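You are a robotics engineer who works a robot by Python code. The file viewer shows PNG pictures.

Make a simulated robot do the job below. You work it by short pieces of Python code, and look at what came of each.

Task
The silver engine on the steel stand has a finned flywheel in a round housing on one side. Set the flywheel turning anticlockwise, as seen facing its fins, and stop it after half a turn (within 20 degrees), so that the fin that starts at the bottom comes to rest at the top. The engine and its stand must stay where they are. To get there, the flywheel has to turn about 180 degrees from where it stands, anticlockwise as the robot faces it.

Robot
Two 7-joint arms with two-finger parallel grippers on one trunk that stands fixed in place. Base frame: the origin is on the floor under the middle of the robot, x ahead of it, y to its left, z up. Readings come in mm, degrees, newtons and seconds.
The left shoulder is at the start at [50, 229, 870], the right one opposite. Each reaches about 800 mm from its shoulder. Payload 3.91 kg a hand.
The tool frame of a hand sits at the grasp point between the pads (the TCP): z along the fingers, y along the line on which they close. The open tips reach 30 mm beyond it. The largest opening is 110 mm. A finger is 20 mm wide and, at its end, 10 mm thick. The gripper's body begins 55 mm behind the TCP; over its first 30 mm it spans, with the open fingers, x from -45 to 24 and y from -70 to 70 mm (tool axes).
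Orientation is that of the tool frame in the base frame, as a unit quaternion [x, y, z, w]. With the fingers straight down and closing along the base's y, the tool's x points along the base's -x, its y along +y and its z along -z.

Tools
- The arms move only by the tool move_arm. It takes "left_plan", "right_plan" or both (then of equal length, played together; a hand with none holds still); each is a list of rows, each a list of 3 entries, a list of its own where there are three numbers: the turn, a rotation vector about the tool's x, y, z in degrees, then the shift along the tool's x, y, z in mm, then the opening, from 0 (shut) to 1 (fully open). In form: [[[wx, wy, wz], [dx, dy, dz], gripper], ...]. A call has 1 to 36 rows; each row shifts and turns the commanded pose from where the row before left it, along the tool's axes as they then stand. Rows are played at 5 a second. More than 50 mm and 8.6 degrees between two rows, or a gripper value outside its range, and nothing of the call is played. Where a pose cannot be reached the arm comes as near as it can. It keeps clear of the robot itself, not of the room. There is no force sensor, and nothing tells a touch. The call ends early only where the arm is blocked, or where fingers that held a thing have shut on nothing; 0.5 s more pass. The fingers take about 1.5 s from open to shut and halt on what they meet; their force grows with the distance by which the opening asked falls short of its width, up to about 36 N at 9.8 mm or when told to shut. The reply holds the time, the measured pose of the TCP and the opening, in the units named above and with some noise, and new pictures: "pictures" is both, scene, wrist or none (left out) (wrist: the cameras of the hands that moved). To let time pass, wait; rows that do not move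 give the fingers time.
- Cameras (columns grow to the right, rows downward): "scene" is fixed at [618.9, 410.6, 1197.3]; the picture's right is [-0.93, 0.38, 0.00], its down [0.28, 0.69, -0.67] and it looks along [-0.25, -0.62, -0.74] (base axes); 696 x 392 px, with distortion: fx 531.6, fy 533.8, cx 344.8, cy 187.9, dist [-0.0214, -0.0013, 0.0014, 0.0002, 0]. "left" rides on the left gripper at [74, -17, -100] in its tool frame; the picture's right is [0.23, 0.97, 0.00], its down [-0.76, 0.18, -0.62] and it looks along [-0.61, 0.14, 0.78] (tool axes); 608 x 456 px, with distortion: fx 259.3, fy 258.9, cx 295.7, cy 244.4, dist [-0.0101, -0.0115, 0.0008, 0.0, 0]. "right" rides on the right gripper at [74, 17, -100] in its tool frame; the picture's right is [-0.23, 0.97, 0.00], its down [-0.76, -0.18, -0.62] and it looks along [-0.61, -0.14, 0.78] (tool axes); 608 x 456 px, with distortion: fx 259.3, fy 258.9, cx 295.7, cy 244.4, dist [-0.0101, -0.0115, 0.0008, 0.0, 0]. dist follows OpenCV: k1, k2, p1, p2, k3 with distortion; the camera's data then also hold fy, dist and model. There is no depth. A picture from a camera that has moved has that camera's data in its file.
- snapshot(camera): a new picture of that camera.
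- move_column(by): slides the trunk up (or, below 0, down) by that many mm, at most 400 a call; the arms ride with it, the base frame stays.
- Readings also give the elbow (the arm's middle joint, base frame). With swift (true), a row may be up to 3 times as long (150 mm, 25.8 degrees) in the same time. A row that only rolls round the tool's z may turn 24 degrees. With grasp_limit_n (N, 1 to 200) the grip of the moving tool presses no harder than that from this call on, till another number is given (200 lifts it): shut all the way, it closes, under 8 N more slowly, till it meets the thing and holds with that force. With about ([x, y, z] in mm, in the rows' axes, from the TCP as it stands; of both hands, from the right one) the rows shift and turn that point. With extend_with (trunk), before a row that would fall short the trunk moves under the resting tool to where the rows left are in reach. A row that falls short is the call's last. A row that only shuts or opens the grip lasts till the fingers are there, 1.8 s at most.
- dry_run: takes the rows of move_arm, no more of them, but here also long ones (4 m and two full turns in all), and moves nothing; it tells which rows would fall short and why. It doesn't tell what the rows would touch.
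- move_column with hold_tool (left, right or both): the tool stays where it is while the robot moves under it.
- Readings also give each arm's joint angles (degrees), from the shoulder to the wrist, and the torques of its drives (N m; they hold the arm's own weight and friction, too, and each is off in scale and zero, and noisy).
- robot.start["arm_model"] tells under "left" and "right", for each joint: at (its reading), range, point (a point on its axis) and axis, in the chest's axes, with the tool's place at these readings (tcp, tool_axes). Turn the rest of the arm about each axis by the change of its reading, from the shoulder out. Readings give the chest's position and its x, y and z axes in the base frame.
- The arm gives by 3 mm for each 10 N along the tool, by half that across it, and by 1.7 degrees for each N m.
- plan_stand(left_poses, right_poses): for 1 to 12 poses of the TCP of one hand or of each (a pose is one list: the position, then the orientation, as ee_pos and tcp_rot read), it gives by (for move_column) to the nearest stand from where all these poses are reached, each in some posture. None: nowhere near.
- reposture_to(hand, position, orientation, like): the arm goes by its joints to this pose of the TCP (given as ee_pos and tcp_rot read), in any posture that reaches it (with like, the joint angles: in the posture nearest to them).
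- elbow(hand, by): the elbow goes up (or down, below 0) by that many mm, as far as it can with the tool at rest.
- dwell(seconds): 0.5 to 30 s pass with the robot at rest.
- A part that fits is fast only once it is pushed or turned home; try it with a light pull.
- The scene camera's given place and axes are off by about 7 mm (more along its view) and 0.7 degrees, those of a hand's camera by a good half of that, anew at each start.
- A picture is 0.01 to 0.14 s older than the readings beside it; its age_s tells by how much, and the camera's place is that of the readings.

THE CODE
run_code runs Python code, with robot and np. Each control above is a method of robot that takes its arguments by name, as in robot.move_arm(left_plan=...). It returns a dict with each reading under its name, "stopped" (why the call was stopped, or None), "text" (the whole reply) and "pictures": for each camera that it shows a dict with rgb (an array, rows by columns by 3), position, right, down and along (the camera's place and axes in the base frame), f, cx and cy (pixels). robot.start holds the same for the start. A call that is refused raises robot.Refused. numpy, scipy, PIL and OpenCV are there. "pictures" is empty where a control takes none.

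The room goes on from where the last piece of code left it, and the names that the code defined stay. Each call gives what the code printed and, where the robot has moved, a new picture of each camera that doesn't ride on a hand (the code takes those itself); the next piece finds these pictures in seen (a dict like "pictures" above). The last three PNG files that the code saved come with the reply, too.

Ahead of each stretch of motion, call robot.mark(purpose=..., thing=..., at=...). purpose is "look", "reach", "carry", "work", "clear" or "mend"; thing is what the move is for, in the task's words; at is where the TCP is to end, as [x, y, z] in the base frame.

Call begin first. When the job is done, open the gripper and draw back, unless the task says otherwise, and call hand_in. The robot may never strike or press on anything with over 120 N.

Request:
begin()

```text
The code runs in /workdir/runs/start0.
time_s: 0.0
left_ee_pos: [535.5, 213.7, 729.4]
left_tcp_rot: [0.0, 1.0, 0.0, 0.0]
left_width: 109.8
left_joint angles: [72.3, 31.2, -51.5, 81.4, 68.8, -115.2, 40.3]
left_joint torques: [13.92, 0.09, 7.94, 2.19, 0.11, 0.05, 0.0]
left_elbow: [310.6, 372.5, 801.2]
right_ee_pos: [510.2, -266.6, 745.4]
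right_tcp_rot: [0.0, 1.0, 0.0, 0.0]
right_width: 110.0
right_joint angles: [81.8, 45.2, -65.7, 87.7, -96.8, 108.1, -139.8]
right_joint torques: [10.14, -0.83, 5.45, 0.92, 0.17, 0.22, 0.22]
right_elbow: [278.7, -435.3, 846.7]
trunk travel left (down, up): [-90.0, 413.0]
chest position: [-0.7, 1.0, 870.1]
chest axes: [[1.0, 0.0002, 0.0], [-0.0002, 1.0, 0.0], [0.0, 0.0, 1.0]]
at 0 s; pictures: scene
```

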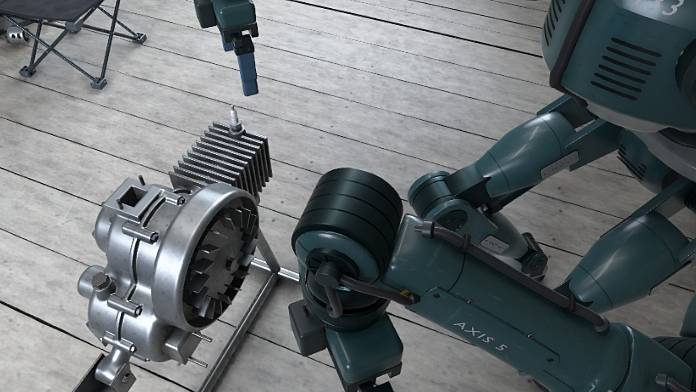

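```python
from PIL import Image
import cv2
print(robot.start.keys())
P={}
for c in ['scene','left','right']:
    r=robot.snapshot(camera=c)
    p=r['pictures'][c]
    P[c]=p
    print(c,{k:v for k,v in p.items() if k!='rgb'})
    im=Image.fromarray(p['rgb']); im=im.resize((im.width*2,im.height*2),Image.LANCZOS); im.save(f'{c}0.png')
print(robot.start['arm_model'])
```

```text
dict_keys(['stopped', 'text', 'time_s', 'left_ee_pos', 'left_tcp_rot', 'left_width', 'left_joint angles', 'left_joint torques', 'left_elbow', 'right_ee_pos', 'right_tcp_rot', 'right_width', 'right_joint angles', 'right_joint torques', 'right_elbow', 'trunk travel left (down, up)', 'chest position', 'chest axes', 'pictures', 'arm_model'])
scene {'position': array([ 618.9,  410.6, 1197.3]), 'right': array([-0.926 ,  0.3775,  0.    ]), 'down': array([ 0.2812,  0.6898, -0.6672]), 'along': array([-0.2519, -0.6178, -0.7449]), 'f': 531.6, 'cx': 344.8, 'cy': 187.9, 'fy': 533.8, 'dist': array([-0.0214, -0.0013,  0.0014,  0.0002,  0.    ]), 'model': 'radial', 'age_s': 0.051}
left {'position': array([461.7, 196.5, 829.9]), 'right': array([-2.298e-01,  9.733e-01, -3.000e-04]), 'down': array([0.7617, 0.18  , 0.6225]), 'along': array([ 0.6058,  0.1428, -0.7827]), 'f': 259.3, 'cx': 295.7, 'cy': 244.4, 'fy': 258.9, 'dist': array([-0.0101, -0.0115,  0.0008,  0.    ,  0.    ]), 'model': 'radial', 'age_s': 0.024}
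right {'position': array([ 438.2, -248. ,  845.9]), 'right': array([2.280e-01, 9.737e-01, 4.000e-04]), 'down': array([ 0.7611, -0.1785,  0.6235]), 'along': array([ 0.6072, -0.1418, -0.7818]), 'f': 259.3, 'cx': 295.7, 'cy': 244.4, 'fy': 258.9, 'dist': array([-0.0101, -0.0115,  0.0008,  0.    ,  0.    ]), 'model': 'radial', 'age_s': 0.024}
{'left': {'at': [72.27, 31.2, -51.52, 81.4, 68.77, -115.17, 40.26], 'range': [[-66.0, 170.0], [-23.0, 147.0], [-147.0, 147.0], [2.0, 144.0], [-164.0, 164.0], [-115.0, 115.0], [-172.0, 172.0]], 'point': [[50.0, 164.6, 0.0], [50.0, 229.0, 0.0], [125.8, 277.2, -24.2], [314.1, 376.2, -71.3], [394.8, 332.3, -37.1], [535.8, 213.1, 49.6], [535.8, 213.1, -5.4]], 'axis': [[0.0, -1.0, 0.0], [0.3045, 0.0, 0.9525], [-0.8147, -0.5181, 0.2604], [0.0687, -0.5322, -0.8438], [-0.6911, 0.5846, -0.425], [-0.6458, -0.7635, -0.0001], [0.0001, -0.0003, 1.0]], 'slides': [False, False, False, False, False, False, False], 'tcp': [535.8, 213.1, -140.4], 'tool_axes': [[-1.0, -0.0005, 0.0001], [-0.0005, 1.0, 0.0003], [-0.0001, 0.0003, -1.0]]}, 'right': {'at': [81.79, 45.2, -65.73, 87.73, -96.82, 108.07, -139.79], 'range': [[-66.0, 170.0], [-23.0, 147.0], [-147.0, 147.0], [2.0, 144.0], [-164.0, 164.0], [-115.0, 115.0], [-172.0, 172.0]], 'point': [[50.0, -164.6, 0.0], [50.0, -229.0, 0.0], [114.9, -295.0, -9.4], [280.2, -436.1, -24.9], [363.3, -391.9, 2.6], [511.3, -266.7, 65.9], [511.3, -266.7, 10.9]], 'axis': [[0.0, -1.0, 0.0], [-0.1428, 0.0, -0.9898], [0.6974, -0.7096, -0.1006], [-0.1585, -0.2896, 0.9439], [0.7259, 0.6138, 0.3102], [-0.6457, 0.7636, 0.0], [0.0, 0.0001, -1.0]], 'slides': [False, False, False, False, False, False, False], 'tcp': [511.3, -266.7, -124.1], 'tool_axes': [[-1.0, -0.0002, 0.0], [-0.0002, 1.0, 0.0001], [0.0, 0.0001, -1.0]]}}
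at 0 s; pictures: scene0.png, left0.png, right0.png
```

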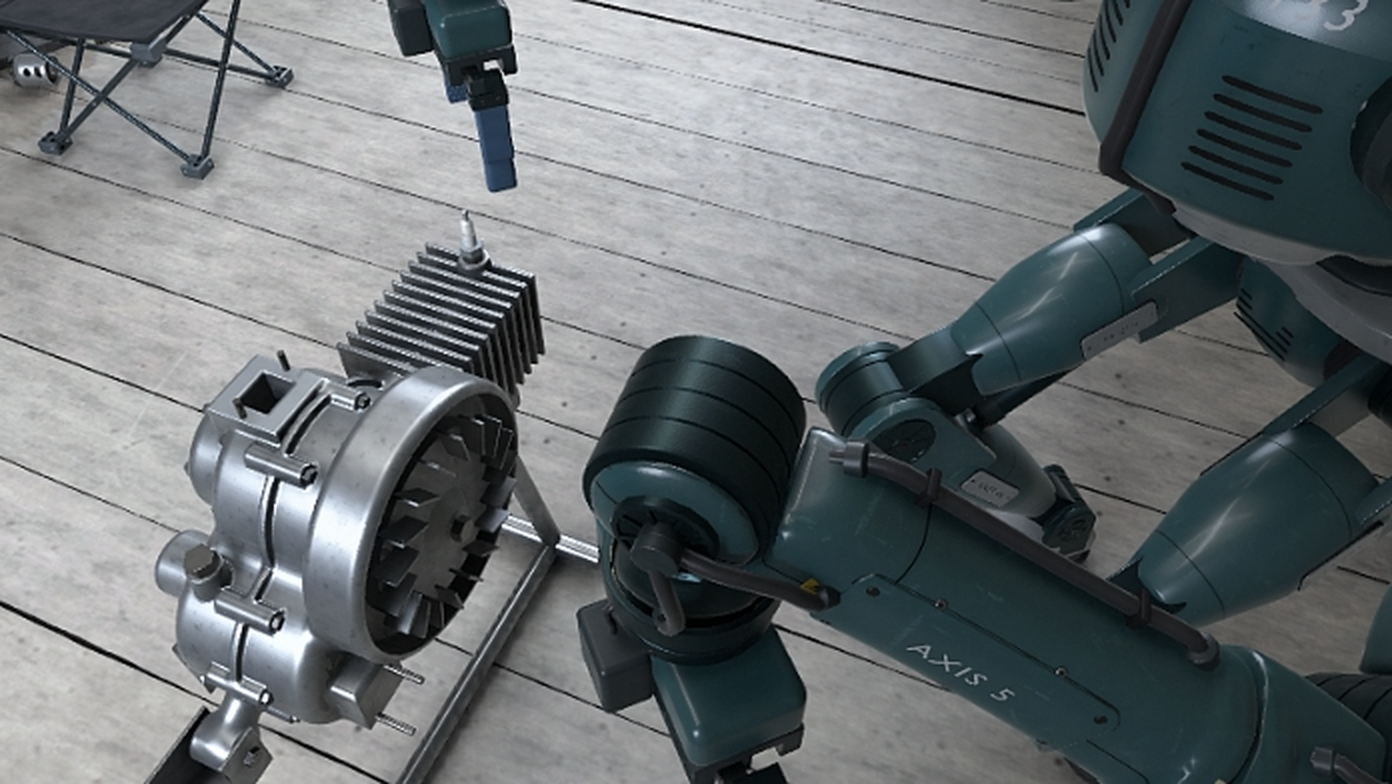

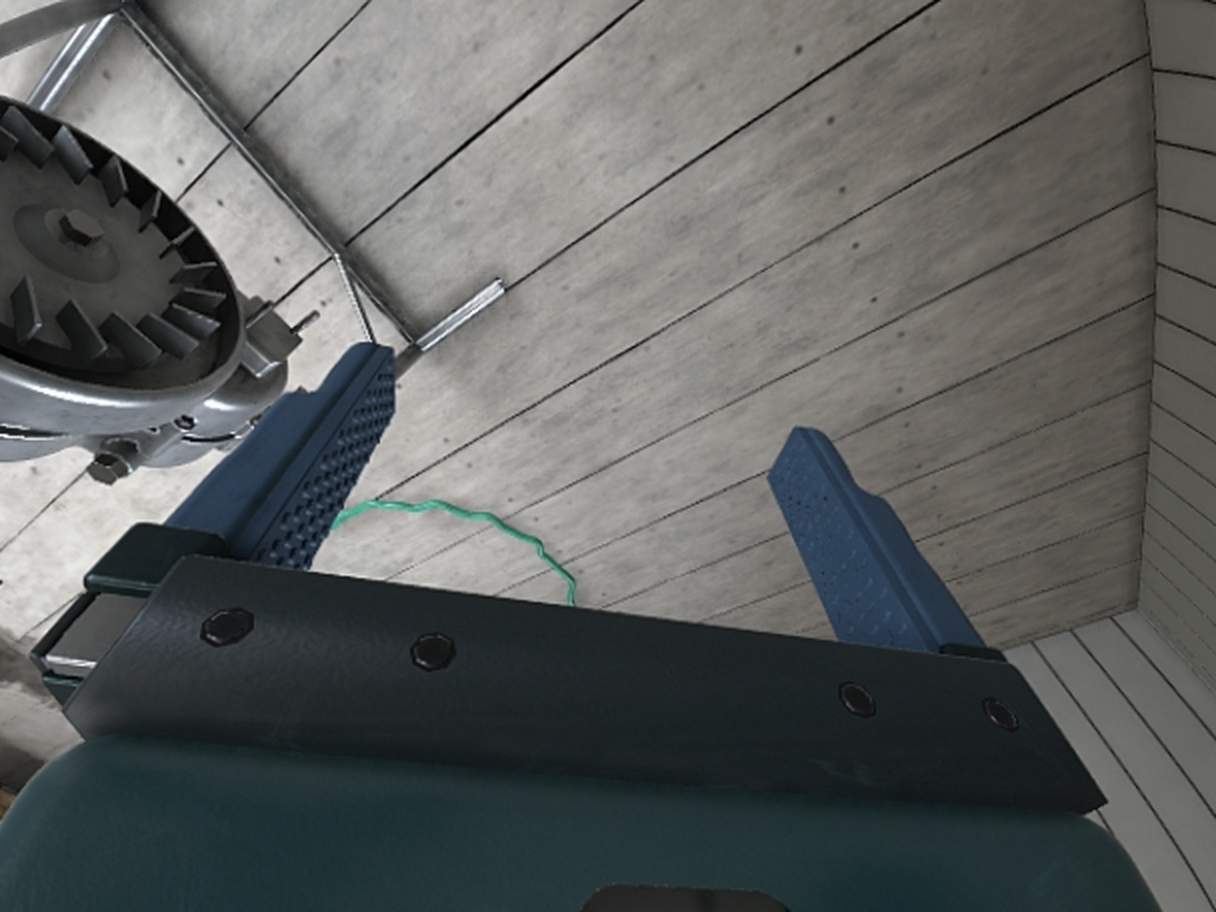

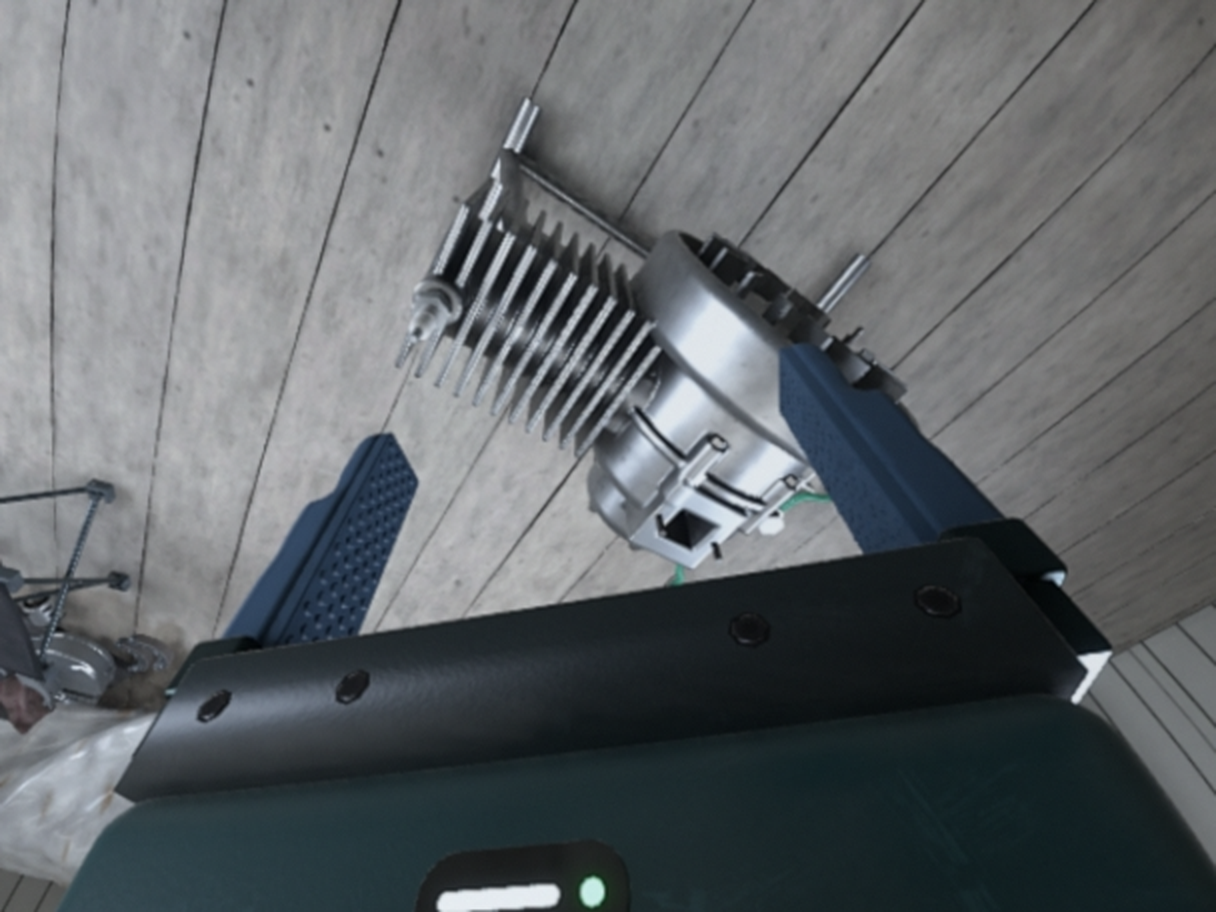

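```python
def avg(c,n=8):
    ps=[robot.snapshot(camera=c)['pictures'][c] for _ in range(n)]
    p=dict(ps[-1]); p['rgb']=np.mean([q['rgb'].astype(float) for q in ps],0)
    for k in ['position','right','down','along']: p[k]=np.mean([q[k] for q in ps],0)
    return p
def crop(p,box,s,name,gamma=0.7,pts=None,grid=20):
    x0,y0,x1,y1=box
    a=(np.clip(p['rgb'][y0:y1,x0:x1]/255.,0,1)**gamma*255).astype(np.uint8)
    a=cv2.resize(a,None,fx=s,fy=s,interpolation=cv2.INTER_CUBIC)
    a=np.ascontiguousarray(a)
    if grid:
        for x in range((x0//grid+1)*grid,x1,grid):
            X=int((x-x0+.5)*s); cv2.line(a,(X,0),(X,10),(255,255,0),1); cv2.putText(a,str(x),(X-12,22),0,0.4,(255,255,0),1)
        for y in range((y0//grid+1)*grid,y1,grid):
            Y=int((y-y0+.5)*s); cv2.line(a,(0,Y),(10,Y),(255,255,0),1); cv2.putText(a,str(y),(12,Y+4),0,0.4,(255,255,0),1)
    if pts is not None:
        for pp,col in pts:
            for q in np.atleast_2d(pp):
                cv2.circle(a,(int(round((q[0]-x0+.5)*s-.5)),int(round((q[1]-y0+.5)*s-.5))),1,col,-1)
    Image.fromarray(a).save(name)
P0={c:avg(c) for c in ['scene','left','right']}
crop(P0['scene'],(140,170,290,350),6,'a.png')
crop(P0['left'],(0,30,170,240),6,'b.png')
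crop(P0['right'],(300,100,460,240),6,'c.png')
```

```text
at 0 s; pictures: a.png, b.png, c.png
```

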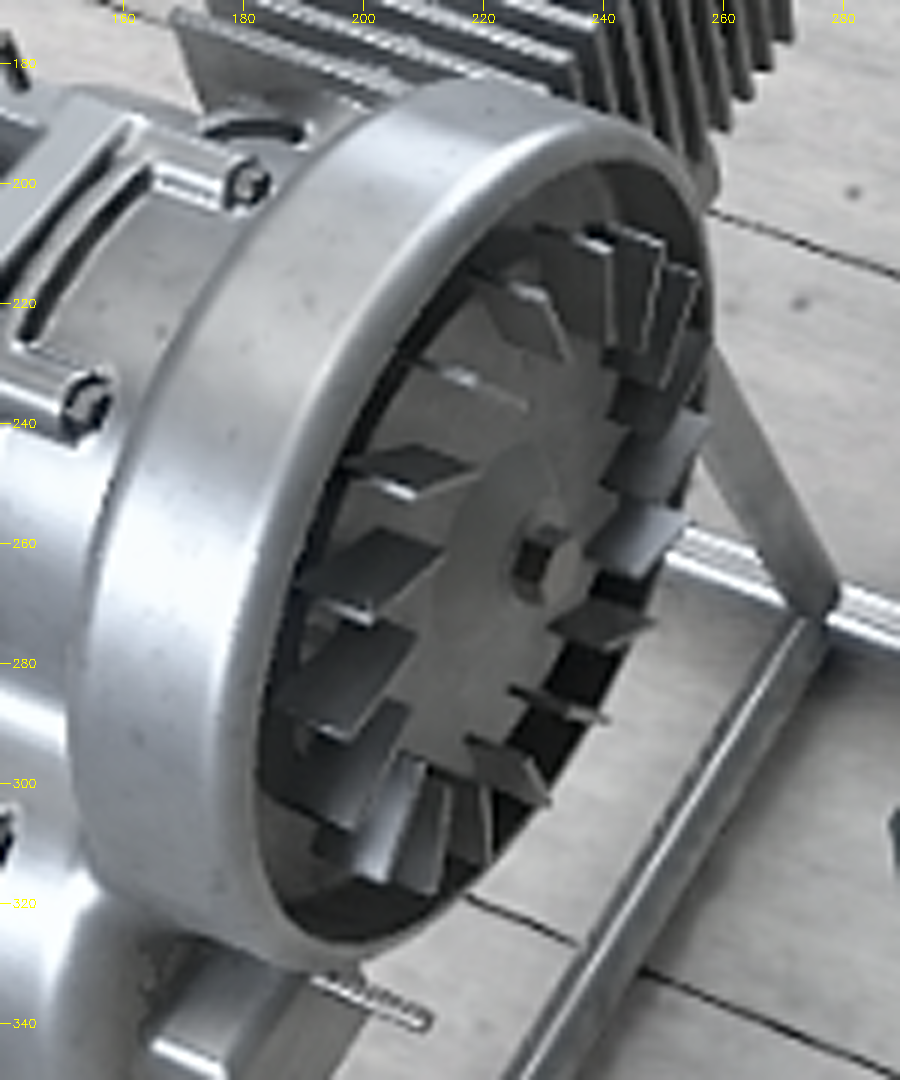

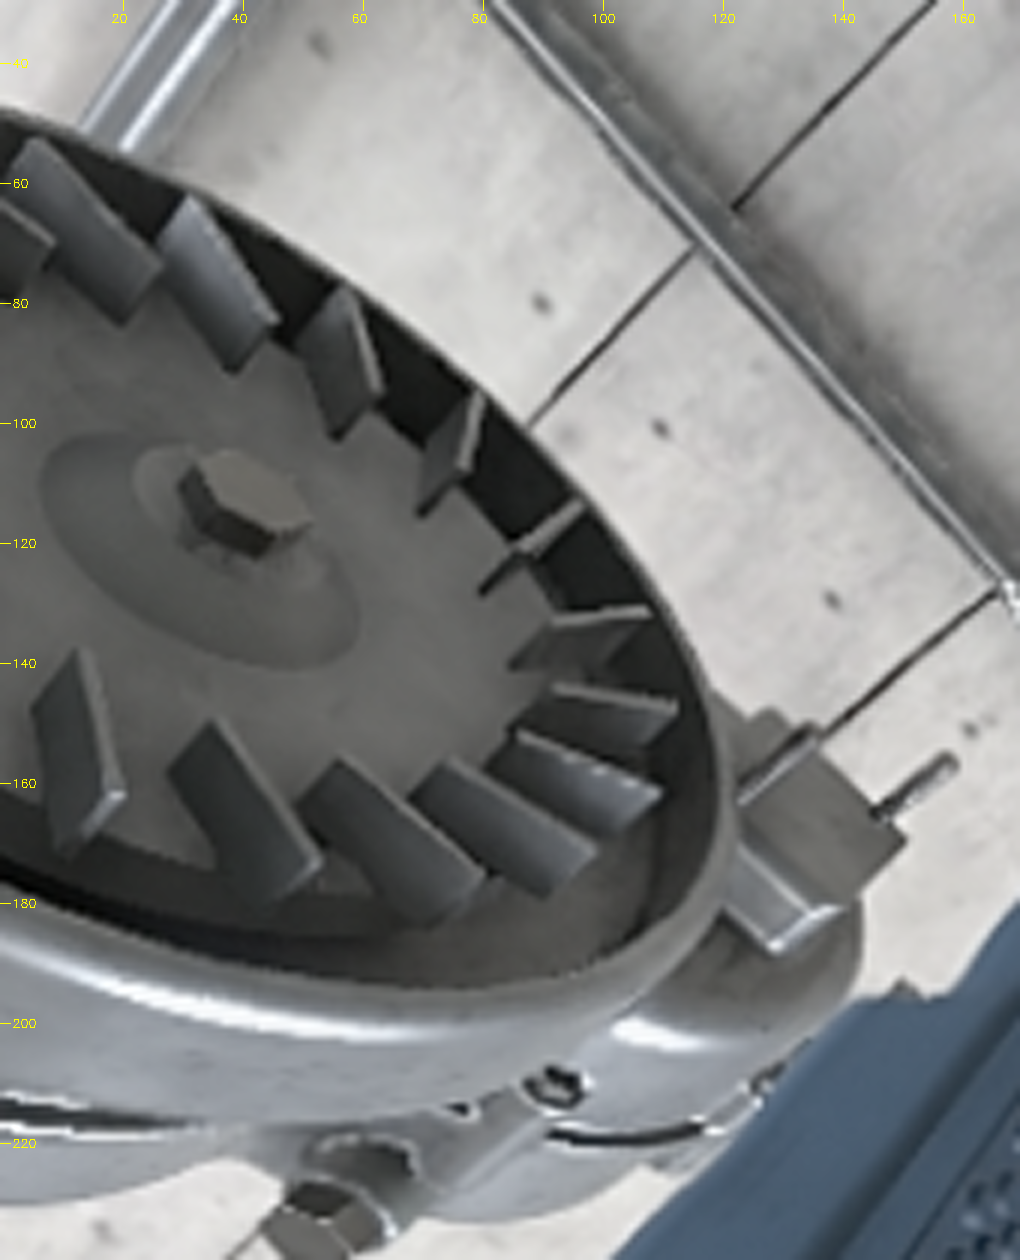

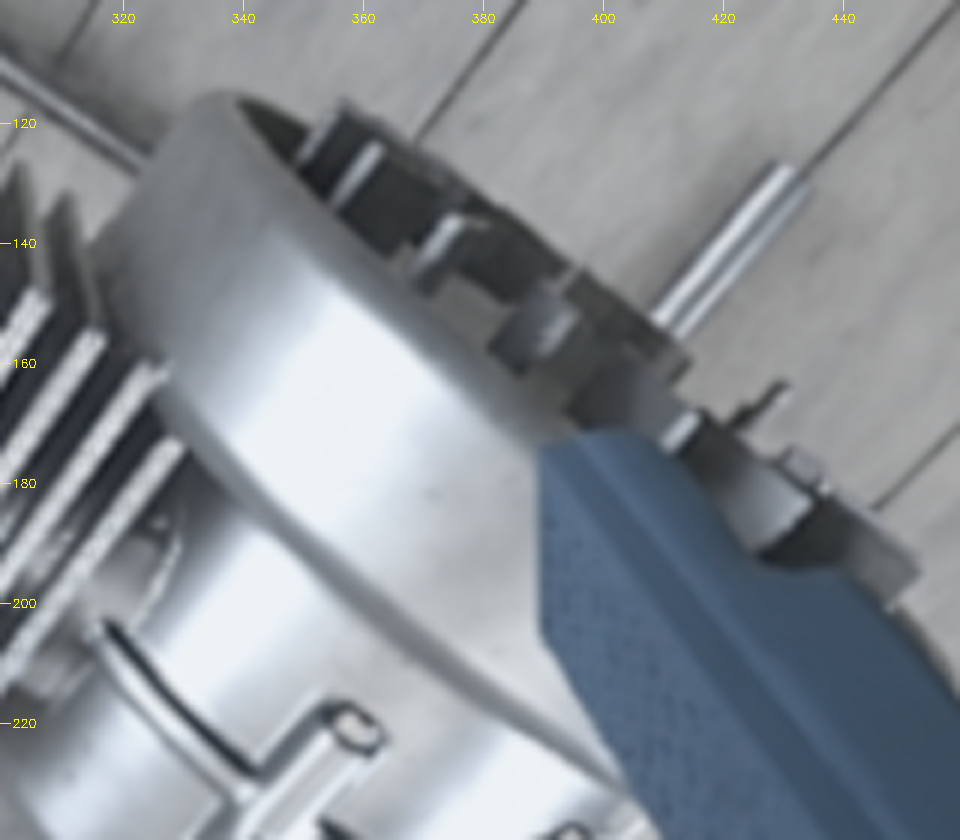

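```python
from scipy.optimize import least_squares
from scipy.spatial.transform import Rotation as Rot
def camR(p):
    R=np.array([p['right'],p['down'],p['along']]); u,s,vt=np.linalg.svd(R); return u@vt
def proj(p,X,d=None):
    X=np.atleast_2d(X); R=camR(p); c=np.array(p['position'],float)
    if d is not None:
        R=Rot.from_rotvec(np.radians(d[3:])).as_matrix()@R; c=c+d[:3]
    Y=(X-c)@R.T; x=Y[:,0]/Y[:,2]; y=Y[:,1]/Y[:,2]
    k1,k2,p1,p2,k3=p['dist']; r2=x*x+y*y; g=1+k1*r2+k2*r2*r2
    xd=x*g+2*p1*x*y+p2*(r2+2*x*x); yd=y*g+p1*(r2+2*y*y)+2*p2*x*y
    return np.c_[p['f']*xd+p['cx'],p['fy']*yd+p['cy']]
def ray(p,uv):
    K=np.array([[p['f'],0,p['cx']],[0,p['fy'],p['cy']],[0,0,1]])
    q=cv2.undistortPointsIter(np.array(uv,float).reshape(-1,1,2),K,np.array(p['dist']),None,None,(3,50,1e-9)).reshape(-1,2)
    d=np.c_[q,np.ones(len(q))]@camR(p); return d/np.linalg.norm(d,axis=1)[:,None]
def tri(obs):
    A=np.zeros((3,3));b=np.zeros(3)
    for p,uv in obs:
        d=ray(p,uv)[0]; M=np.eye(3)-np.outer(d,d); A+=M; b+=M@p['position']
    X=np.linalg.solve(A,b); return X,[proj(p,X)[0]-uv for p,uv in obs]
def un(pts,x0,y0,s): return (np.array(pts,float)+.5)/s-.5+[x0,y0]
So=un([(410,495),(467,378),(540,293),(607,245),(660,240),(695,273),(np.nan,)*2,(712,425),(690,520),(655,622),(607,720),(550,803),(490,865),(437,893),(385,880),(355,830),(348,738),(368,618)],140,170,6)
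Si=un([(480,468),(527,407),(568,358),(612,340),(645,350),(662,388),(np.nan,)*2,(np.nan,)*2,(640,578),(605,648),(565,710),(522,757),(482,788),(447,788),(422,762),(408,705),(415,632),(443,548)],140,170,6)
Lo=un([(42,140),(192,196),(347,288),(480,395),(580,505),(648,610),(677,708),(660,793),(598,850),(485,875),(320,860),(122,795)],0,30,6)
Li=un([(162,265),(277,320),(382,392),(465,470),(522,550),(553,622),(555,688),(518,735),(448,760),(342,760),(215,722),(82,652)],0,30,6)
Sn=un((565,565),140,170,6); Ln=un((255,490),0,30,6)
X,e=tri([(P0['scene'],Sn),(P0['left'],Ln)]); print(X,e)
def frame(yaw,pitch):
    y,pn=np.radians([yaw,pitch]); a=np.array([np.cos(y)*np.cos(pn),np.sin(y)*np.cos(pn),np.sin(pn)]) # into the engine
    u=np.cross(a,[0,0,1]); u/=np.linalg.norm(u); v=np.cross(u,a); return u,v,a   # right, up, into
def wpt(m,r,ang,h=0):
    u,v,a=frame(m[3],m[4]); t=np.radians(np.atleast_1d(ang))[:,None]
    return m[:3]+r*(np.cos(t)*u+np.sin(t)*v)+h*a
best=[]
for off in range(18):
    def res(x):
        m=x[:5]; ro,ri,ph,sk,hn=x[5:10]; ds=x[10:16]; dl=x[16:22]
        k=np.arange(18); out=[proj(P0['scene'],wpt(m,ro,ph-20*k),ds)-So,proj(P0['scene'],wpt(m,ri,ph+sk-20*k),ds)-Si]
        k=np.arange(12)+off
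        out+=[proj(P0['left'],wpt(m,ro,ph-20*k),dl)-Lo,proj(P0['left'],wpt(m,ri,ph+sk-20*k),dl)-Li]
        out+=[proj(P0['scene'],wpt(m,0,0,hn),ds)-Sn,proj(P0['left'],wpt(m,0,0,hn),dl)-Ln]
        o=np.nan_to_num(np.concatenate(out).ravel())/0.5
        return np.r_[o,ds[:3]/4,ds[3:]/0.4,dl[:3]/2.3,dl[3:]/0.25]
    s=least_squares(res,np.r_[X,0,0,70,45,120,0,0,np.zeros(12)])
    best.append((s.cost,off,s.x,s.jac))
best.sort(key=lambda t:t[0])
np.set_printoptions(precision=2,suppress=True,linewidth=150)
for b in best[:3]: print(b[:3])
J=best[0][3]; print(np.sqrt(np.diag(np.linalg.inv(J.T@J))))
```

```text
[ 603.07294466 -110.87894631  465.35141062] [array([0.00783132, 0.19126638]), array([-0.30515838, -0.06616175])]
(np.float64(29.01756878311504), 7, array([ 607.18, -114.35,  464.31,  -44.52,    0.06,   92.93,   64.29,  115.07,  -12.03,   -4.89,    0.89,    2.69,   -2.  ,   -0.33,    0.04,
          0.41,   -0.29,   -0.89,    0.66,    0.22,   -0.01,   -0.2 ]))
(np.float64(1385.2805755482555), 6, array([ 604.  , -109.14,  472.25,  -46.14,   -0.15,   90.12,   62.28,  103.53,  -12.35,   -4.71,  -63.76,  -70.95,   31.97,    7.1 ,    1.17,
         -4.78,   21.08,   23.46,  -10.57,   -5.3 ,    1.84,    2.63]))
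(np.float64(1515.291452830746), 8, array([592.78, -56.47, 541.46, -43.57,   0.02,  79.08,  54.73, 126.94, -11.8 ,  -4.18,  41.07,  46.94, -85.48,  -8.46,  -1.8 ,   5.01, -13.58,
       -15.52,  28.26,   5.86,  -2.22,  -2.91]))
[3.15 4.87 5.65 0.27 0.26 1.05 0.74 0.22 0.16 0.63 3.14 3.2  3.63 0.22 0.23 0.28 2.15 2.16 2.23 0.22 0.22 0.22]
at 0 s; pictures: none, as the robot has not moved
```

```python
x0fit=best[0][2].copy(); m0=x0fit[:5]
crop(P0['left'],(10,90,70,145),16,'a.png',gamma=0.6,grid=10)
crop(P0['scene'],(205,235,255,290),16,'b.png',gamma=0.6,grid=10)
k=np.arange(18)
crop(P0['right'],(300,100,460,240),6,'c.png',pts=[(proj(P0['right'],wpt(m0,x0fit[5],x0fit[7]-20*k)),(255,0,0)),(proj(P0['right'],wpt(m0,x0fit[6],x0fit[7]+x0fit[8]-20*k)),(0,255,0))])
```

```text
at 0 s; pictures: a.png, b.png, c.png
```

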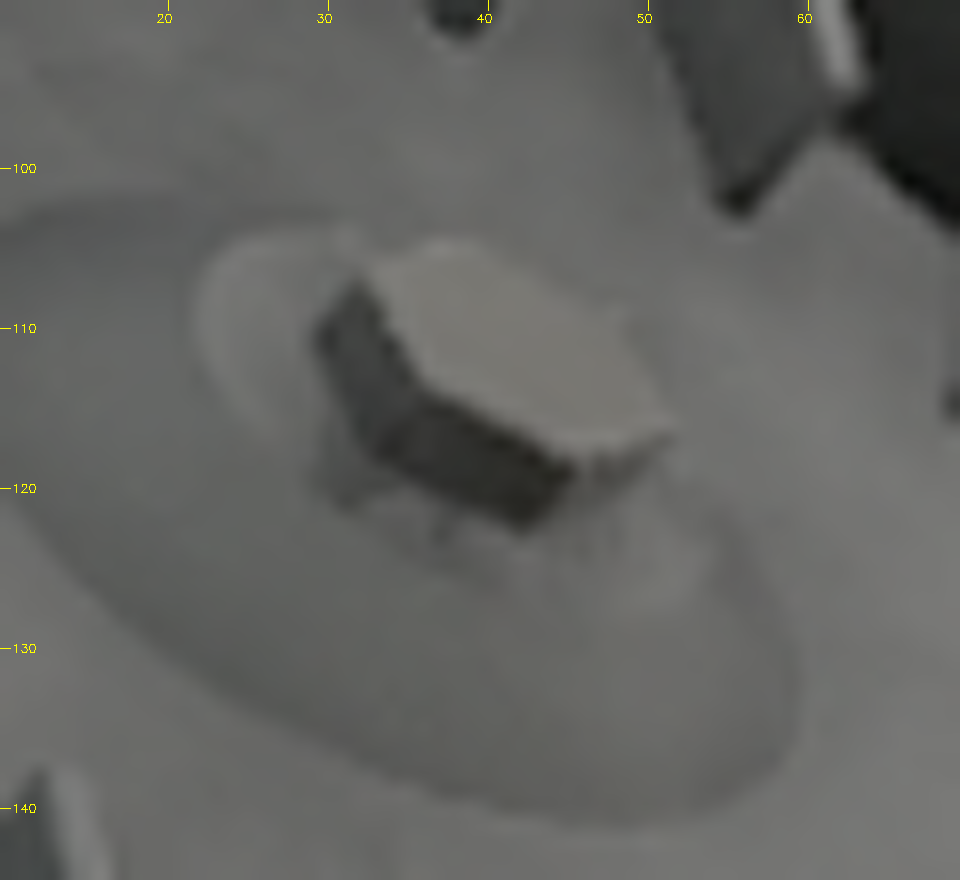

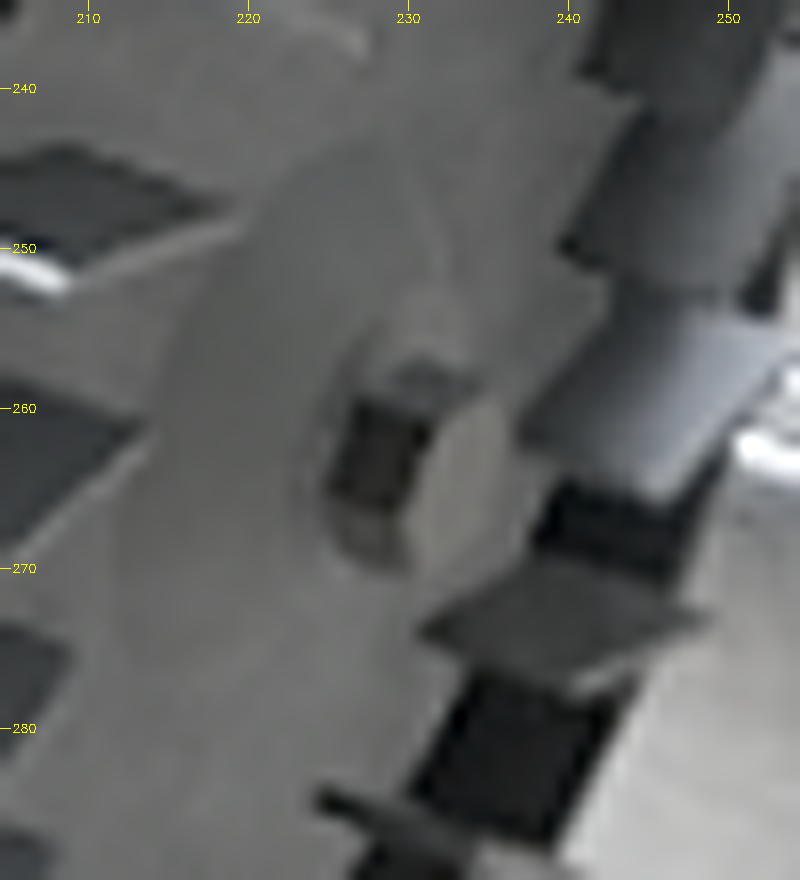

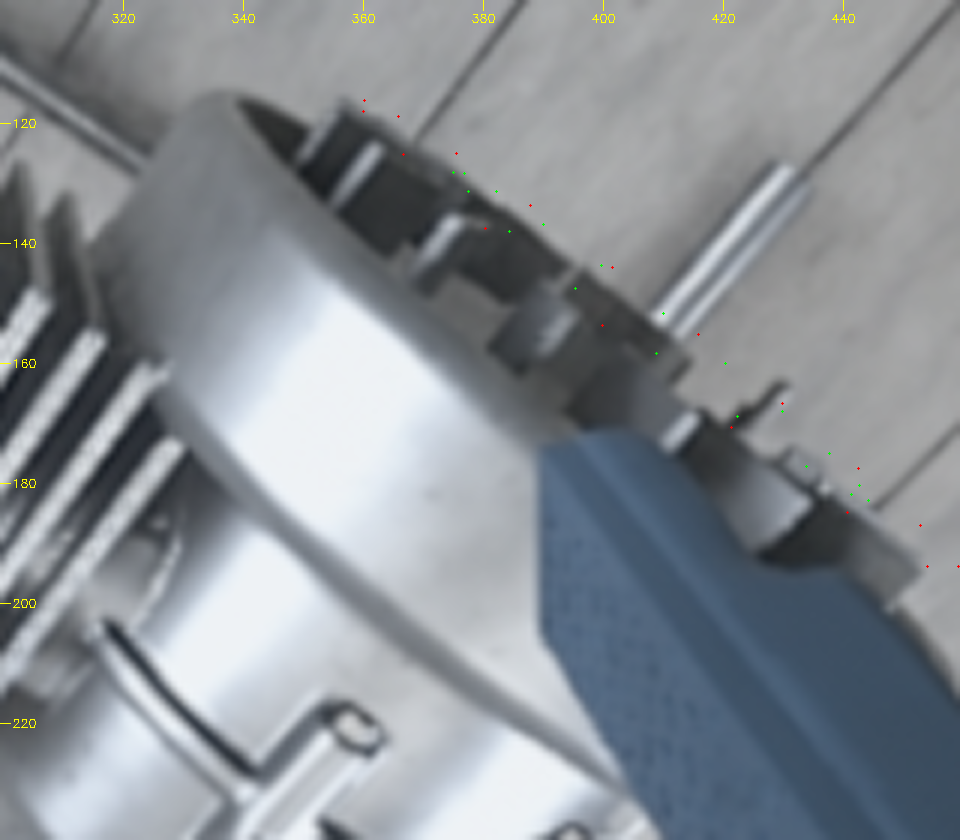

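```python
Ro=un([(345,102),(378,145),(455,218),(575,318),(695,415),(820,495),(920,570)],300,100,6)
pr=proj(P0['right'],wpt(m0,x0fit[5],x0fit[7]-20*np.arange(18)))
print(np.c_[np.arange(18),(pr-[300,100]+.5)*6])
Rk=np.array([5,4,3,2,1,0,17])
NT=un([(365,272),(425,390),(578,458),(672,432),(np.nan,np.nan),(468,240)],10,90,16)
NB=un([(313,335),(372,455),(530,533)],10,90,16)
FB=un([(122,325),(235,373),(337,440),(420,517),(480,595),(510,667),(np.nan,)*2,(490,768),(412,803),(297,805),(167,770),(32,710)],0,30,6)
def res(x):
    m=x[:5]; ro,ri,ph,sk,hn=x[5:10]; ds=x[10:16]; dl=x[16:22]; dr=x[22:28]; rn,pn,hb,hf=x[28:32]
    k=np.arange(18); out=[proj(P0['scene'],wpt(m,ro,ph-20*k),ds)-So,proj(P0['scene'],wpt(m,ri,ph+sk-20*k),ds)-Si]
    k=np.arange(12)+7
    out+=[proj(P0['left'],wpt(m,ro,ph-20*k),dl)-Lo,proj(P0['left'],wpt(m,ri,ph+sk-20*k),dl)-Li,proj(P0['left'],wpt(m,ri,ph+sk-20*k,hf),dl)-FB]
    out+=[proj(P0['scene'],wpt(m,0,0,hn),ds)-Sn]
    out+=[(proj(P0['right'],wpt(m,ro,ph-20*Rk),dr)-Ro)[1:-1]*0.6]
    out+=[(proj(P0['left'],wpt(m,rn,pn+60*np.arange(6),hn),dl)-NT)*1.5,(proj(P0['left'],wpt(m,rn,pn+60*np.arange(3),hb),dl)-NB)*1.5]
    o=np.nan_to_num(np.concatenate(out).ravel())/0.5
    return np.r_[o,ds[:3]/4,ds[3:]/0.4,dl[:3]/2.3,dl[3:]/0.25,dr[:3]/2.3,dr[3:]/0.25,m[4]/0.1]
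s=least_squares(res,np.r_[x0fit,np.zeros(6),11,30,5,20]); x1=s.x; print(s.cost,x1); print(np.sqrt(np.diag(np.linalg.inv(s.jac.T@s.jac))))
m1=x1[:5]
def onplane(p,uv,m,h,d=None):
    u,v,a=frame(m[3],m[4]); out=[]
    for q in np.atleast_2d(uv):
        z=least_squares(lambda z: proj(p,m[:3]+z[0]*u+z[1]*v+h*a,d)[0]-q,[0,0]).x
        out.append([z[0],z[1],np.hypot(*z),np.degrees(np.arctan2(z[1],z[0]))])
    return np.array(out)
print('boss top',onplane(P0['left'],un([(195,300),(260,228),(240,400)],10,90,16),m1,x1[30],x1[16:22]))
print('boss base',onplane(P0['left'],un([(800,700),(630,828),(200,665),(130,198)],10,90,16),m1,x1[31],x1[16:22]))
```

```text
[[  0.   927.47 566.12]
 [  1.   847.25 512.77]
 [  2.   731.74 427.46]
 [  3.   602.28 325.64]
 [  4.   485.73 228.49]
 [  5.   403.24 154.01]
 [  6.   363.65 111.2 ]
 [  7.   364.82 100.3 ]
 [  8.   398.9  116.52]
 [  9.   456.77 153.54]
 [ 10.   530.26 205.42]
 [ 11.   612.71 267.12]
 [ 12.   698.5  334.36]
 [ 13.   782.38 403.04]
 [ 14.   858.58 468.64]
 [ 15.   920.11 525.49]
 [ 16.   958.37 566.35]
 [ 17.   963.65 582.64]]
139.07593527760952 [ 601.84 -130.3   441.93  -44.79   -0.04   96.66   66.99  114.99  -11.88   -4.47   -0.3     5.58    4.63   -0.26   -0.22    0.28   -6.47   -4.18
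   -5.93    0.03    0.18   -0.78    6.56    2.34    4.4     0.4    -0.09   -0.02   11.08   29.95    4.93   19.94]
[2.26 2.24 3.51 0.22 0.09 0.61 0.44 0.22 0.14 0.32 2.77 3.05 2.98 0.2  0.18 0.22 1.82 1.89 1.91 0.19 0.19 0.19 1.89 2.15 2.04 0.23 0.24 0.23 0.17
 0.88 0.41 0.37]
boss top [[15.14 11.77 19.18 37.86]
 [18.99  0.01 18.99  0.04]
 [ 6.94 16.97 18.33 67.76]]
boss base [[ -25.15  -18.75   31.37 -143.29]
 [ -29.02    8.49   30.24  163.7 ]
 [  -5.11   27.23   27.7   100.63]
 [  30.67   -8.64   31.86  -15.74]]
at 0 s; pictures: none, as the robot has not moved
```

```python
Rk=np.array([6,5,4,3,2,1,0])
s=least_squares(res,np.r_[x0fit,np.zeros(6),11,30,5,20]); x1=s.x; print(s.cost,x1); print(np.sqrt(np.diag(np.linalg.inv(s.jac.T@s.jac))))
m1=x1[:5]
print('boss top',onplane(P0['left'],un([(195,300),(260,228),(240,400)],10,90,16),m1,x1[30],x1[16:22]))
AM=robot.start['arm_model']['left']
def fk(q,chest=np.array([-0.7,1.0,870.1])):
    R=np.eye(3);t=np.zeros(3);pts=[]
    for i in range(7):
        p=np.array(AM['point'][i]); pts.append(R@p+t+chest)
        Ri=Rot.from_rotvec(np.array(AM['axis'][i])*np.radians(q[i]-AM['at'][i])).as_matrix()
        t=R@(p-Ri@p)+t; R=R@Ri
    return R@np.array(AM['tcp'])+t+chest, R@np.array(AM['tool_axes']).T, np.array(pts)
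def toolR(m,phi):
    # phi: direction of tool x (camera side) in the wheel's face, anticlockwise from right
    u,v,a=frame(m[3],m[4]); x=np.cos(np.radians(phi))*u+np.sin(np.radians(phi))*v
    return np.c_[x,np.cross(a,x),a]
u,v,a=frame(m1[3],m1[4])
G=m1[:3]+(x1[30]-2-30)*a
print(G)
for phi in range(-180,180,30):
    print(phi,robot.plan_stand(left_poses=[list(G)+list(Rot.from_matrix(toolR(m1,phi)).as_quat())])['text'][:200])
```

```text
68.34031590459296 [ 606.97 -117.34  459.84  -44.28   -0.     93.68   64.88  115.04  -11.94   -4.45   -0.07    3.34   -0.45   -0.32    0.11    0.59   -0.49   -1.55
   -1.07    0.16    0.01   -0.3     0.51    0.44    1.22    0.06   -0.03   -0.07   10.73   29.88    4.66   19.31]
[2.23 2.19 3.35 0.23 0.09 0.59 0.42 0.21 0.14 0.31 2.74 3.03 2.97 0.2  0.18 0.22 1.81 1.89 1.88 0.19 0.19 0.19 1.9  2.15 2.02 0.23 0.24 0.23 0.16
 0.88 0.4  0.36]
boss top [[14.7  11.37 18.58 37.74]
 [18.41  0.02 18.41  0.05]
 [ 6.76 16.41 17.74 67.61]]
[587.4  -98.25 459.84]
-180 by: None
-150 by: None
-120 by: None
-90 by: None
-60 by: None
-30 by: None
0 by: None
30 by: None
60 by: None
90 by: None
120 by: None
150 by: None
at 0 s; pictures: scene
```

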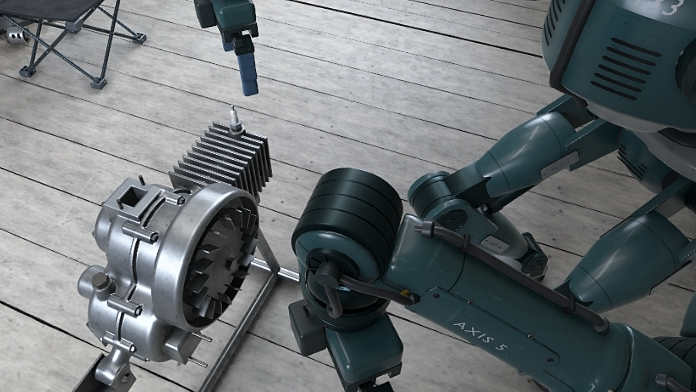

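```python
st=robot.start
def pose(r,h='left'): return np.array(r[h+'_ee_pos'],float),Rot.from_quat(r[h+'_tcp_rot']).as_matrix()
def row(p0,R0,p1,R1,g): return [list(map(float,np.degrees(Rot.from_matrix(R0.T@R1).as_rotvec()))),list(map(float,R0.T@(p1-p0))),float(g)]
p0,R0=pose(st)
for phi in [-90,0,90,180]:
    print(phi,robot.dry_run(left_plan=[row(p0,R0,G,toolR(m1,phi),0.4)])['text'])
lo,hi=np.array(AM['range']).T
def ik(p,R,q0,dz=0,w=0.0):
    ch=np.array([-0.7,1.0,870.1+dz])
    def f(q):
        t,Rq,_=fk(q,ch); return np.r_[t-p,np.degrees(Rot.from_matrix(Rq.T@R).as_rotvec())*3,w*(q-q0)]
    s=least_squares(f,np.clip(q0,lo+.01,hi-.01),bounds=(lo,hi)); return s.x,np.linalg.norm(s.fun[:6]),fk(s.x,ch)[2]
rng=np.random.default_rng(0)
for dz in [0,-90]:
    for i in range(8):
        q,e,pts=ik(G,toolR(m1,0),rng.uniform(lo,hi),dz); print(dz,q,round(e,1),pts[3],pts[5])
```

```text
-90 left hand would fall short: row 1 (row 1: joint 7 at its end (1 is at the shoulder); short by 12.0 mm and 3.0 degrees; another posture of the arm reaches the last pose; with extend_with the robot looks for a place from which the rows are in reach)
0 every row is in reach
90 left hand would fall short: row 1 (row 1: the arm would meet the robot's body; short by 39.0 mm and 14.0 degrees; another posture of the arm reaches the last pose; with extend_with the robot looks for a place from which the rows are in reach)
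180 every row is in reach
0 [  47.42   -8.76 -105.85   21.28   72.8    41.46   94.4 ] 0.0 [269.08 163.79 660.78] [451.37  34.4  459.8 ]
0 [  25.21   -6.93  -34.76   53.41  -90.      9.16 -172.  ] 44.4 [194.71 181.29 599.94] [440.52  28.16 519.38]
0 [ 51.1  -23.   147.    15.5   -8.06 -54.03 -72.5 ] 2.3 [264.18 118.95 675.18] [453.06  34.53 457.09]
0 [ 38.53 -10.02 -57.72  21.27  14.88  35.1  105.07] 0.0 [246.03 159.4  640.29] [451.37  34.4  459.8 ]
0 [ 46.01 -18.49 147.     2.   164.    47.35 113.11] 10.0 [251.68 142.06 651.44] [461.12  41.98 460.43]
0 [  25.21   -6.93  -34.76   53.41  -90.      9.16 -172.  ] 44.4 [194.71 181.29 599.94] [440.52  28.16 519.38]
0 [  39.03   -9.72  -60.7    21.31 -161.25  -35.26  -75.91] 0.0 [247.5  160.5  641.22] [451.36  34.38 459.82]
0 [  44.05   -8.33  -88.07   21.29 -127.35  -38.37  -83.12] 0.0 [261.08 165.29 652.24] [451.36  34.38 459.83]
-90 [  57.37    7.69 -101.42   59.24  -80.91  -32.55 -117.49] 0.0 [308.13 252.04 609.75] [451.36  34.39 459.83]
-90 [ 25.93  -5.51 -34.13  59.27 126.02 -13.53 -26.59] 0.0 [198.7  189.08 510.83] [451.35  34.38 459.81]
-90 [  37.35    4.78  -62.08   59.25 -132.12  -12.47 -102.12] 0.0 [245.12 238.23 539.09] [451.36  34.39 459.83]
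-90 [170.   147.   145.79 116.32 115.95  -0.04  -5.75] 260.5 [ 19.37 389.37 515.14] [247.52 195.73 486.5 ]
-90 [ -66.    147.     38.77  112.17  -44.88  -20.93 -118.1 ] 230.5 [299.43 388.3  874.33] [406.19 186.9  678.36]
-90 [ 20.26 -20.7   -5.92  59.27  85.32 -29.66 -14.38] 0.0 [168.21 118.53 515.64] [451.35  34.38 459.81]
-90 [170.   147.   146.14 117.03  26.76  -1.85  83.58] 260.4 [ 19.45 389.46 515.18] [248.09 195.83 490.69]
-90 [  63.77  -21.3    87.71    2.    164.     33.56 -172.  ] 118.5 [315.29 136.07 649.99] [563.2   18.12 527.55]
at 0 s; pictures: scene
```

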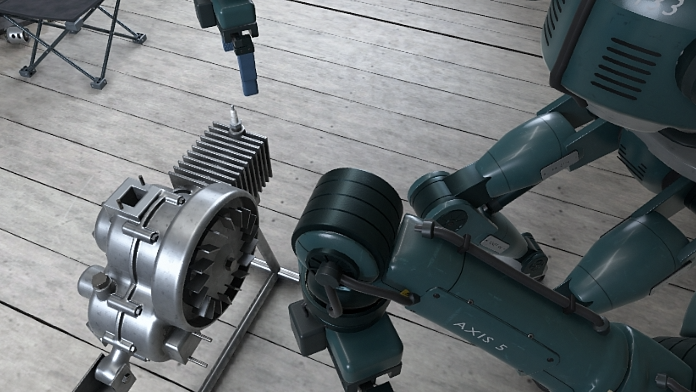

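```python
print('plug',tri([(P0['scene'],np.array([232,105.])),(P0['right'],np.array([206,171.]))]))
Rg=toolR(m1,-30); Pre=G-60*a
for off in [np.zeros(3),np.array([4,-4,-6]),np.array([8,-6,-10])]:
    rows=[row(p0,R0,Pre,Rg,0.4),row(Pre,Rg,G+off,Rg,0.4)]+[[[0,0,-15],[0,0,0],0.17]]*13
    print(off,robot.dry_run(left_plan=rows)['text'])
def path(p0,R0,p1,R1,g0,g1,n,ease=True):
    t=np.linspace(0,1,n+1)
    if ease:
        w=np.minimum(1,np.minimum(np.arange(n)+.7,n-np.arange(n)-.3)/min(3.,n/2)); t=np.r_[0,np.cumsum(w)]/w.sum()
    rv=Rot.from_matrix(R0.T@R1).as_rotvec()
    ps=[(p0+(p1-p0)*s,R0@Rot.from_rotvec(rv*s).as_matrix()) for s in t]
    return [row(*ps[i],*ps[i+1],g0+(g1-g0)*t[i+1]) for i in range(n)],ps
rows,ps=path(p0,R0,Pre,Rg,1,0.4,15)
print(max(np.linalg.norm(r[0]) for r in rows),max(np.linalg.norm(r[1]) for r in rows))
print(robot.dry_run(left_plan=rows+[row(Pre,Rg,G,Rg,0.4)]+[[[0,0,-15],[0,0,0],0.17]]*13))
for dz in [0,-40]:
    rows,ps=path(p0+[0,0,dz],R0,Pre,Rg,1,0.4,15)
    q=np.array(AM['at'])
    for p,R in ps+[(G,Rg)]+[(G,toolR(m1,f)) for f in (30,90,150)]:
        q,e,pts=ik(p,R,q,dz,w=0.05); print(dz,q,round(e,1),pts[3])
```

```text
plug (array([ 524.15, -366.75,  579.25]), [array([-0.36, -0.17]), array([ 0.14, -0.64])])
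[0. 0. 0.] left hand would fall short: row 10, 11, 12, 13, 14, 15 (row 10: joint 7 at its end (1 is at the shoulder); short by 2.0 mm and 8.0 degrees; another posture of the arm reaches the last pose; with extend_with the robot looks for a place from which the rows are in reach)
[ 4 -4 -6] left hand would fall short: row 2, 3, 4, 5, 6, 7, 8, 9, 10, 11, 12, 13, 14, 15 (row 2: the arm is stretched; short by 3.0 mm and 0.0 degrees; the last pose is in reach with the trunk moved by -50.0 mm; with extend_with the robot looks for a place from which the rows are in reach)
[  8  -6 -10] left hand would fall short: row 2, 3, 4, 5, 6, 7, 8, 9, 10, 11, 12, 13, 14, 15 (row 2: the arm is stretched; short by 11.0 mm and 0.0 degrees; the last pose is in reach with the trunk moved by -50.0 mm; with extend_with the robot looks for a place from which the rows are in reach)
7.344278318028472 30.779873416605586
{'stopped': None, 'text': 'left hand would fall short: row 24, 25, 26, 27, 28, 29 (row 24: joint 7 at its end (1 is at the shoulder); short by 2.0 mm and 8.0 degrees; another posture of the arm reaches the last pose; with extend_with the robot looks for a place from which the rows are in reach)', 'left hand would fall short': 'row 24, 25, 26, 27, 28, 29 (row 24: joint 7 at its end (1 is at the shoulder); short by 2.0 mm and 8.0 degrees; another posture of the arm reaches the last pose; with extend_with the robot looks for a place from which the rows are in reach)', 'pictures': {}}
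0 [  72.38   31.19  -51.73   81.29   68.87 -115.     40.25] 0.0 [313.57 377.1  799.21]
0 [  71.21   31.4   -51.18   82.45   68.79 -113.33   41.07] 0.0 [311.53 378.24 794.19]
0 [  68.32   31.89  -49.96   85.18   68.38 -109.14   42.89] 0.0 [306.17 380.8  781.91]
0 [  63.58   32.52  -48.31   89.18   67.09 -102.06   45.3 ] 0.0 [296.52 384.08 762.2 ]
0 [ 58.11  32.93 -46.88  93.    64.82 -93.65  47.39] 0.0 [284.21 386.28 740.11]
0 [ 52.48  32.92 -45.85  95.98  61.74 -84.7   48.92] 0.0 [270.4  386.43 717.97]
0 [ 46.77  32.36 -45.17  97.9   58.   -75.25  49.91] 0.0 [255.34 383.93 695.88]
0 [ 41.11  31.11 -44.74  98.55  53.85 -65.34  50.29] 0.0 [239.34 378.13 674.04]
0 [ 35.65  29.08 -44.47  97.71  49.71 -54.96  49.89] 0.0 [222.84 368.44 652.8 ]
0 [ 30.69  26.26 -44.37  95.18  46.32 -44.02  48.37] 0.0 [206.69 354.65 633.05]
0 [ 26.77  22.94 -44.88  90.8   44.93 -32.21  45.33] 0.0 [193.07 337.84 616.72]
0 [ 25.26  20.08 -48.01  84.32  47.31 -18.55  41.08] 0.0 [187.87 322.5  607.91]
0 [ 28.67  18.71 -58.38  75.41  50.05  -0.92  42.93] 0.1 [202.02 313.33 612.75]
0 [ 31.55  14.67 -66.64  64.64  47.57  14.6   49.35] 0.1 [215.44 290.77 614.75]
0 [ 32.64  10.46 -70.2   55.9   45.56  24.06  53.25] 0.0 [221.33 267.76 614.21]
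0 [ 33.05   8.32 -71.46  51.64  44.73  28.07  54.92] 0.0 [223.45 256.09 614.19]
0 [ 42.06  -8.36 -77.88  21.77  40.64  36.67  68.84] 0.3 [256.02 165.6  647.34]
0 [ 43.07  -8.26 -83.1   21.63  46.97  37.46 127.62] 0.2 [258.65 165.81 649.75]
0 [  50.02   -4.7  -109.83   32.05   87.13   39.88  172.  ] 8.9 [280.53 185.86 667.4 ]
0 [ 29.94  -1.59 -51.23  54.09  90.3    2.8  172.  ] 45.6 [214.64 205.82 608.23]
-40 [  72.38   31.19  -51.73   81.29   68.87 -115.     40.25] 0.0 [313.57 377.1  759.21]
-40 [  71.29   31.39  -51.16   82.43   68.83 -113.41   41.08] 0.0 [311.68 378.16 754.56]
-40 [  68.6    31.84  -49.87   85.13   68.51 -109.42   42.93] 0.0 [306.73 380.54 743.12]
-40 [  64.15   32.42  -48.11   89.15   67.41 -102.68   45.44] 0.0 [297.83 383.64 724.61]
-40 [ 59.    32.81 -46.54  93.09  65.34 -94.66  47.68] 0.0 [286.49 385.77 703.69]
-40 [ 53.65  32.82 -45.37  96.32  62.45 -86.13  49.41] 0.0 [273.72 386.05 682.5 ]
-40 [ 48.19  32.33 -44.56  98.63  58.84 -77.14  50.65] 0.0 [259.69 383.94 661.17]
-40 [ 42.71  31.22 -44.03  99.82  54.69 -67.71  51.36] 0.0 [244.63 378.8  639.83]
-40 [ 37.34  29.38 -43.7   99.7   50.32 -57.85  51.43] 0.0 [228.82 370.05 618.77]
-40 [ 32.28  26.76 -43.49  98.07  46.29 -47.52  50.6 ] 0.0 [212.78 357.3  598.65]
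-40 [ 27.92  23.51 -43.59  94.77  43.49 -36.5   48.56] 0.0 [197.86 341.01 580.89]
-40 [ 25.07  20.2  -44.94  89.64  43.23 -24.28  45.24] 0.0 [187.52 323.77 568.18]
-40 [ 25.39  17.97 -50.24  82.46  45.68  -9.57  43.03] 0.0 [189.38 311.02 564.93]
-40 [ 28.06  15.74 -58.03  73.9   45.64   5.38  46.18] 0.1 [201.22 297.78 567.75]
-40 [ 29.53  13.07 -62.11  67.22  44.42  14.57  49.09] 0.0 [208.31 282.86 568.53]
-40 [ 30.07  11.66 -63.56  64.1   43.83  18.34  50.32] 0.0 [211.   275.13 568.73]
-40 [ 39.44   0.52 -69.44  44.04  42.08  23.85  58.81] 0.1 [251.8  214.08 595.07]
-40 [ 42.5    1.43 -77.55  44.07  54.88  26.31 113.53] 0.1 [262.21 218.21 604.2 ]
-40 [ 45.13   1.86 -84.33  44.1   64.25  28.66 170.48] 0.2 [270.77 220.16 612.49]
-40 [ 29.76  -0.19 -49.52  59.36  90.15   1.11 172.  ] 31.7 [214.49 213.76 567.52]
at 0 s; pictures: scene
```

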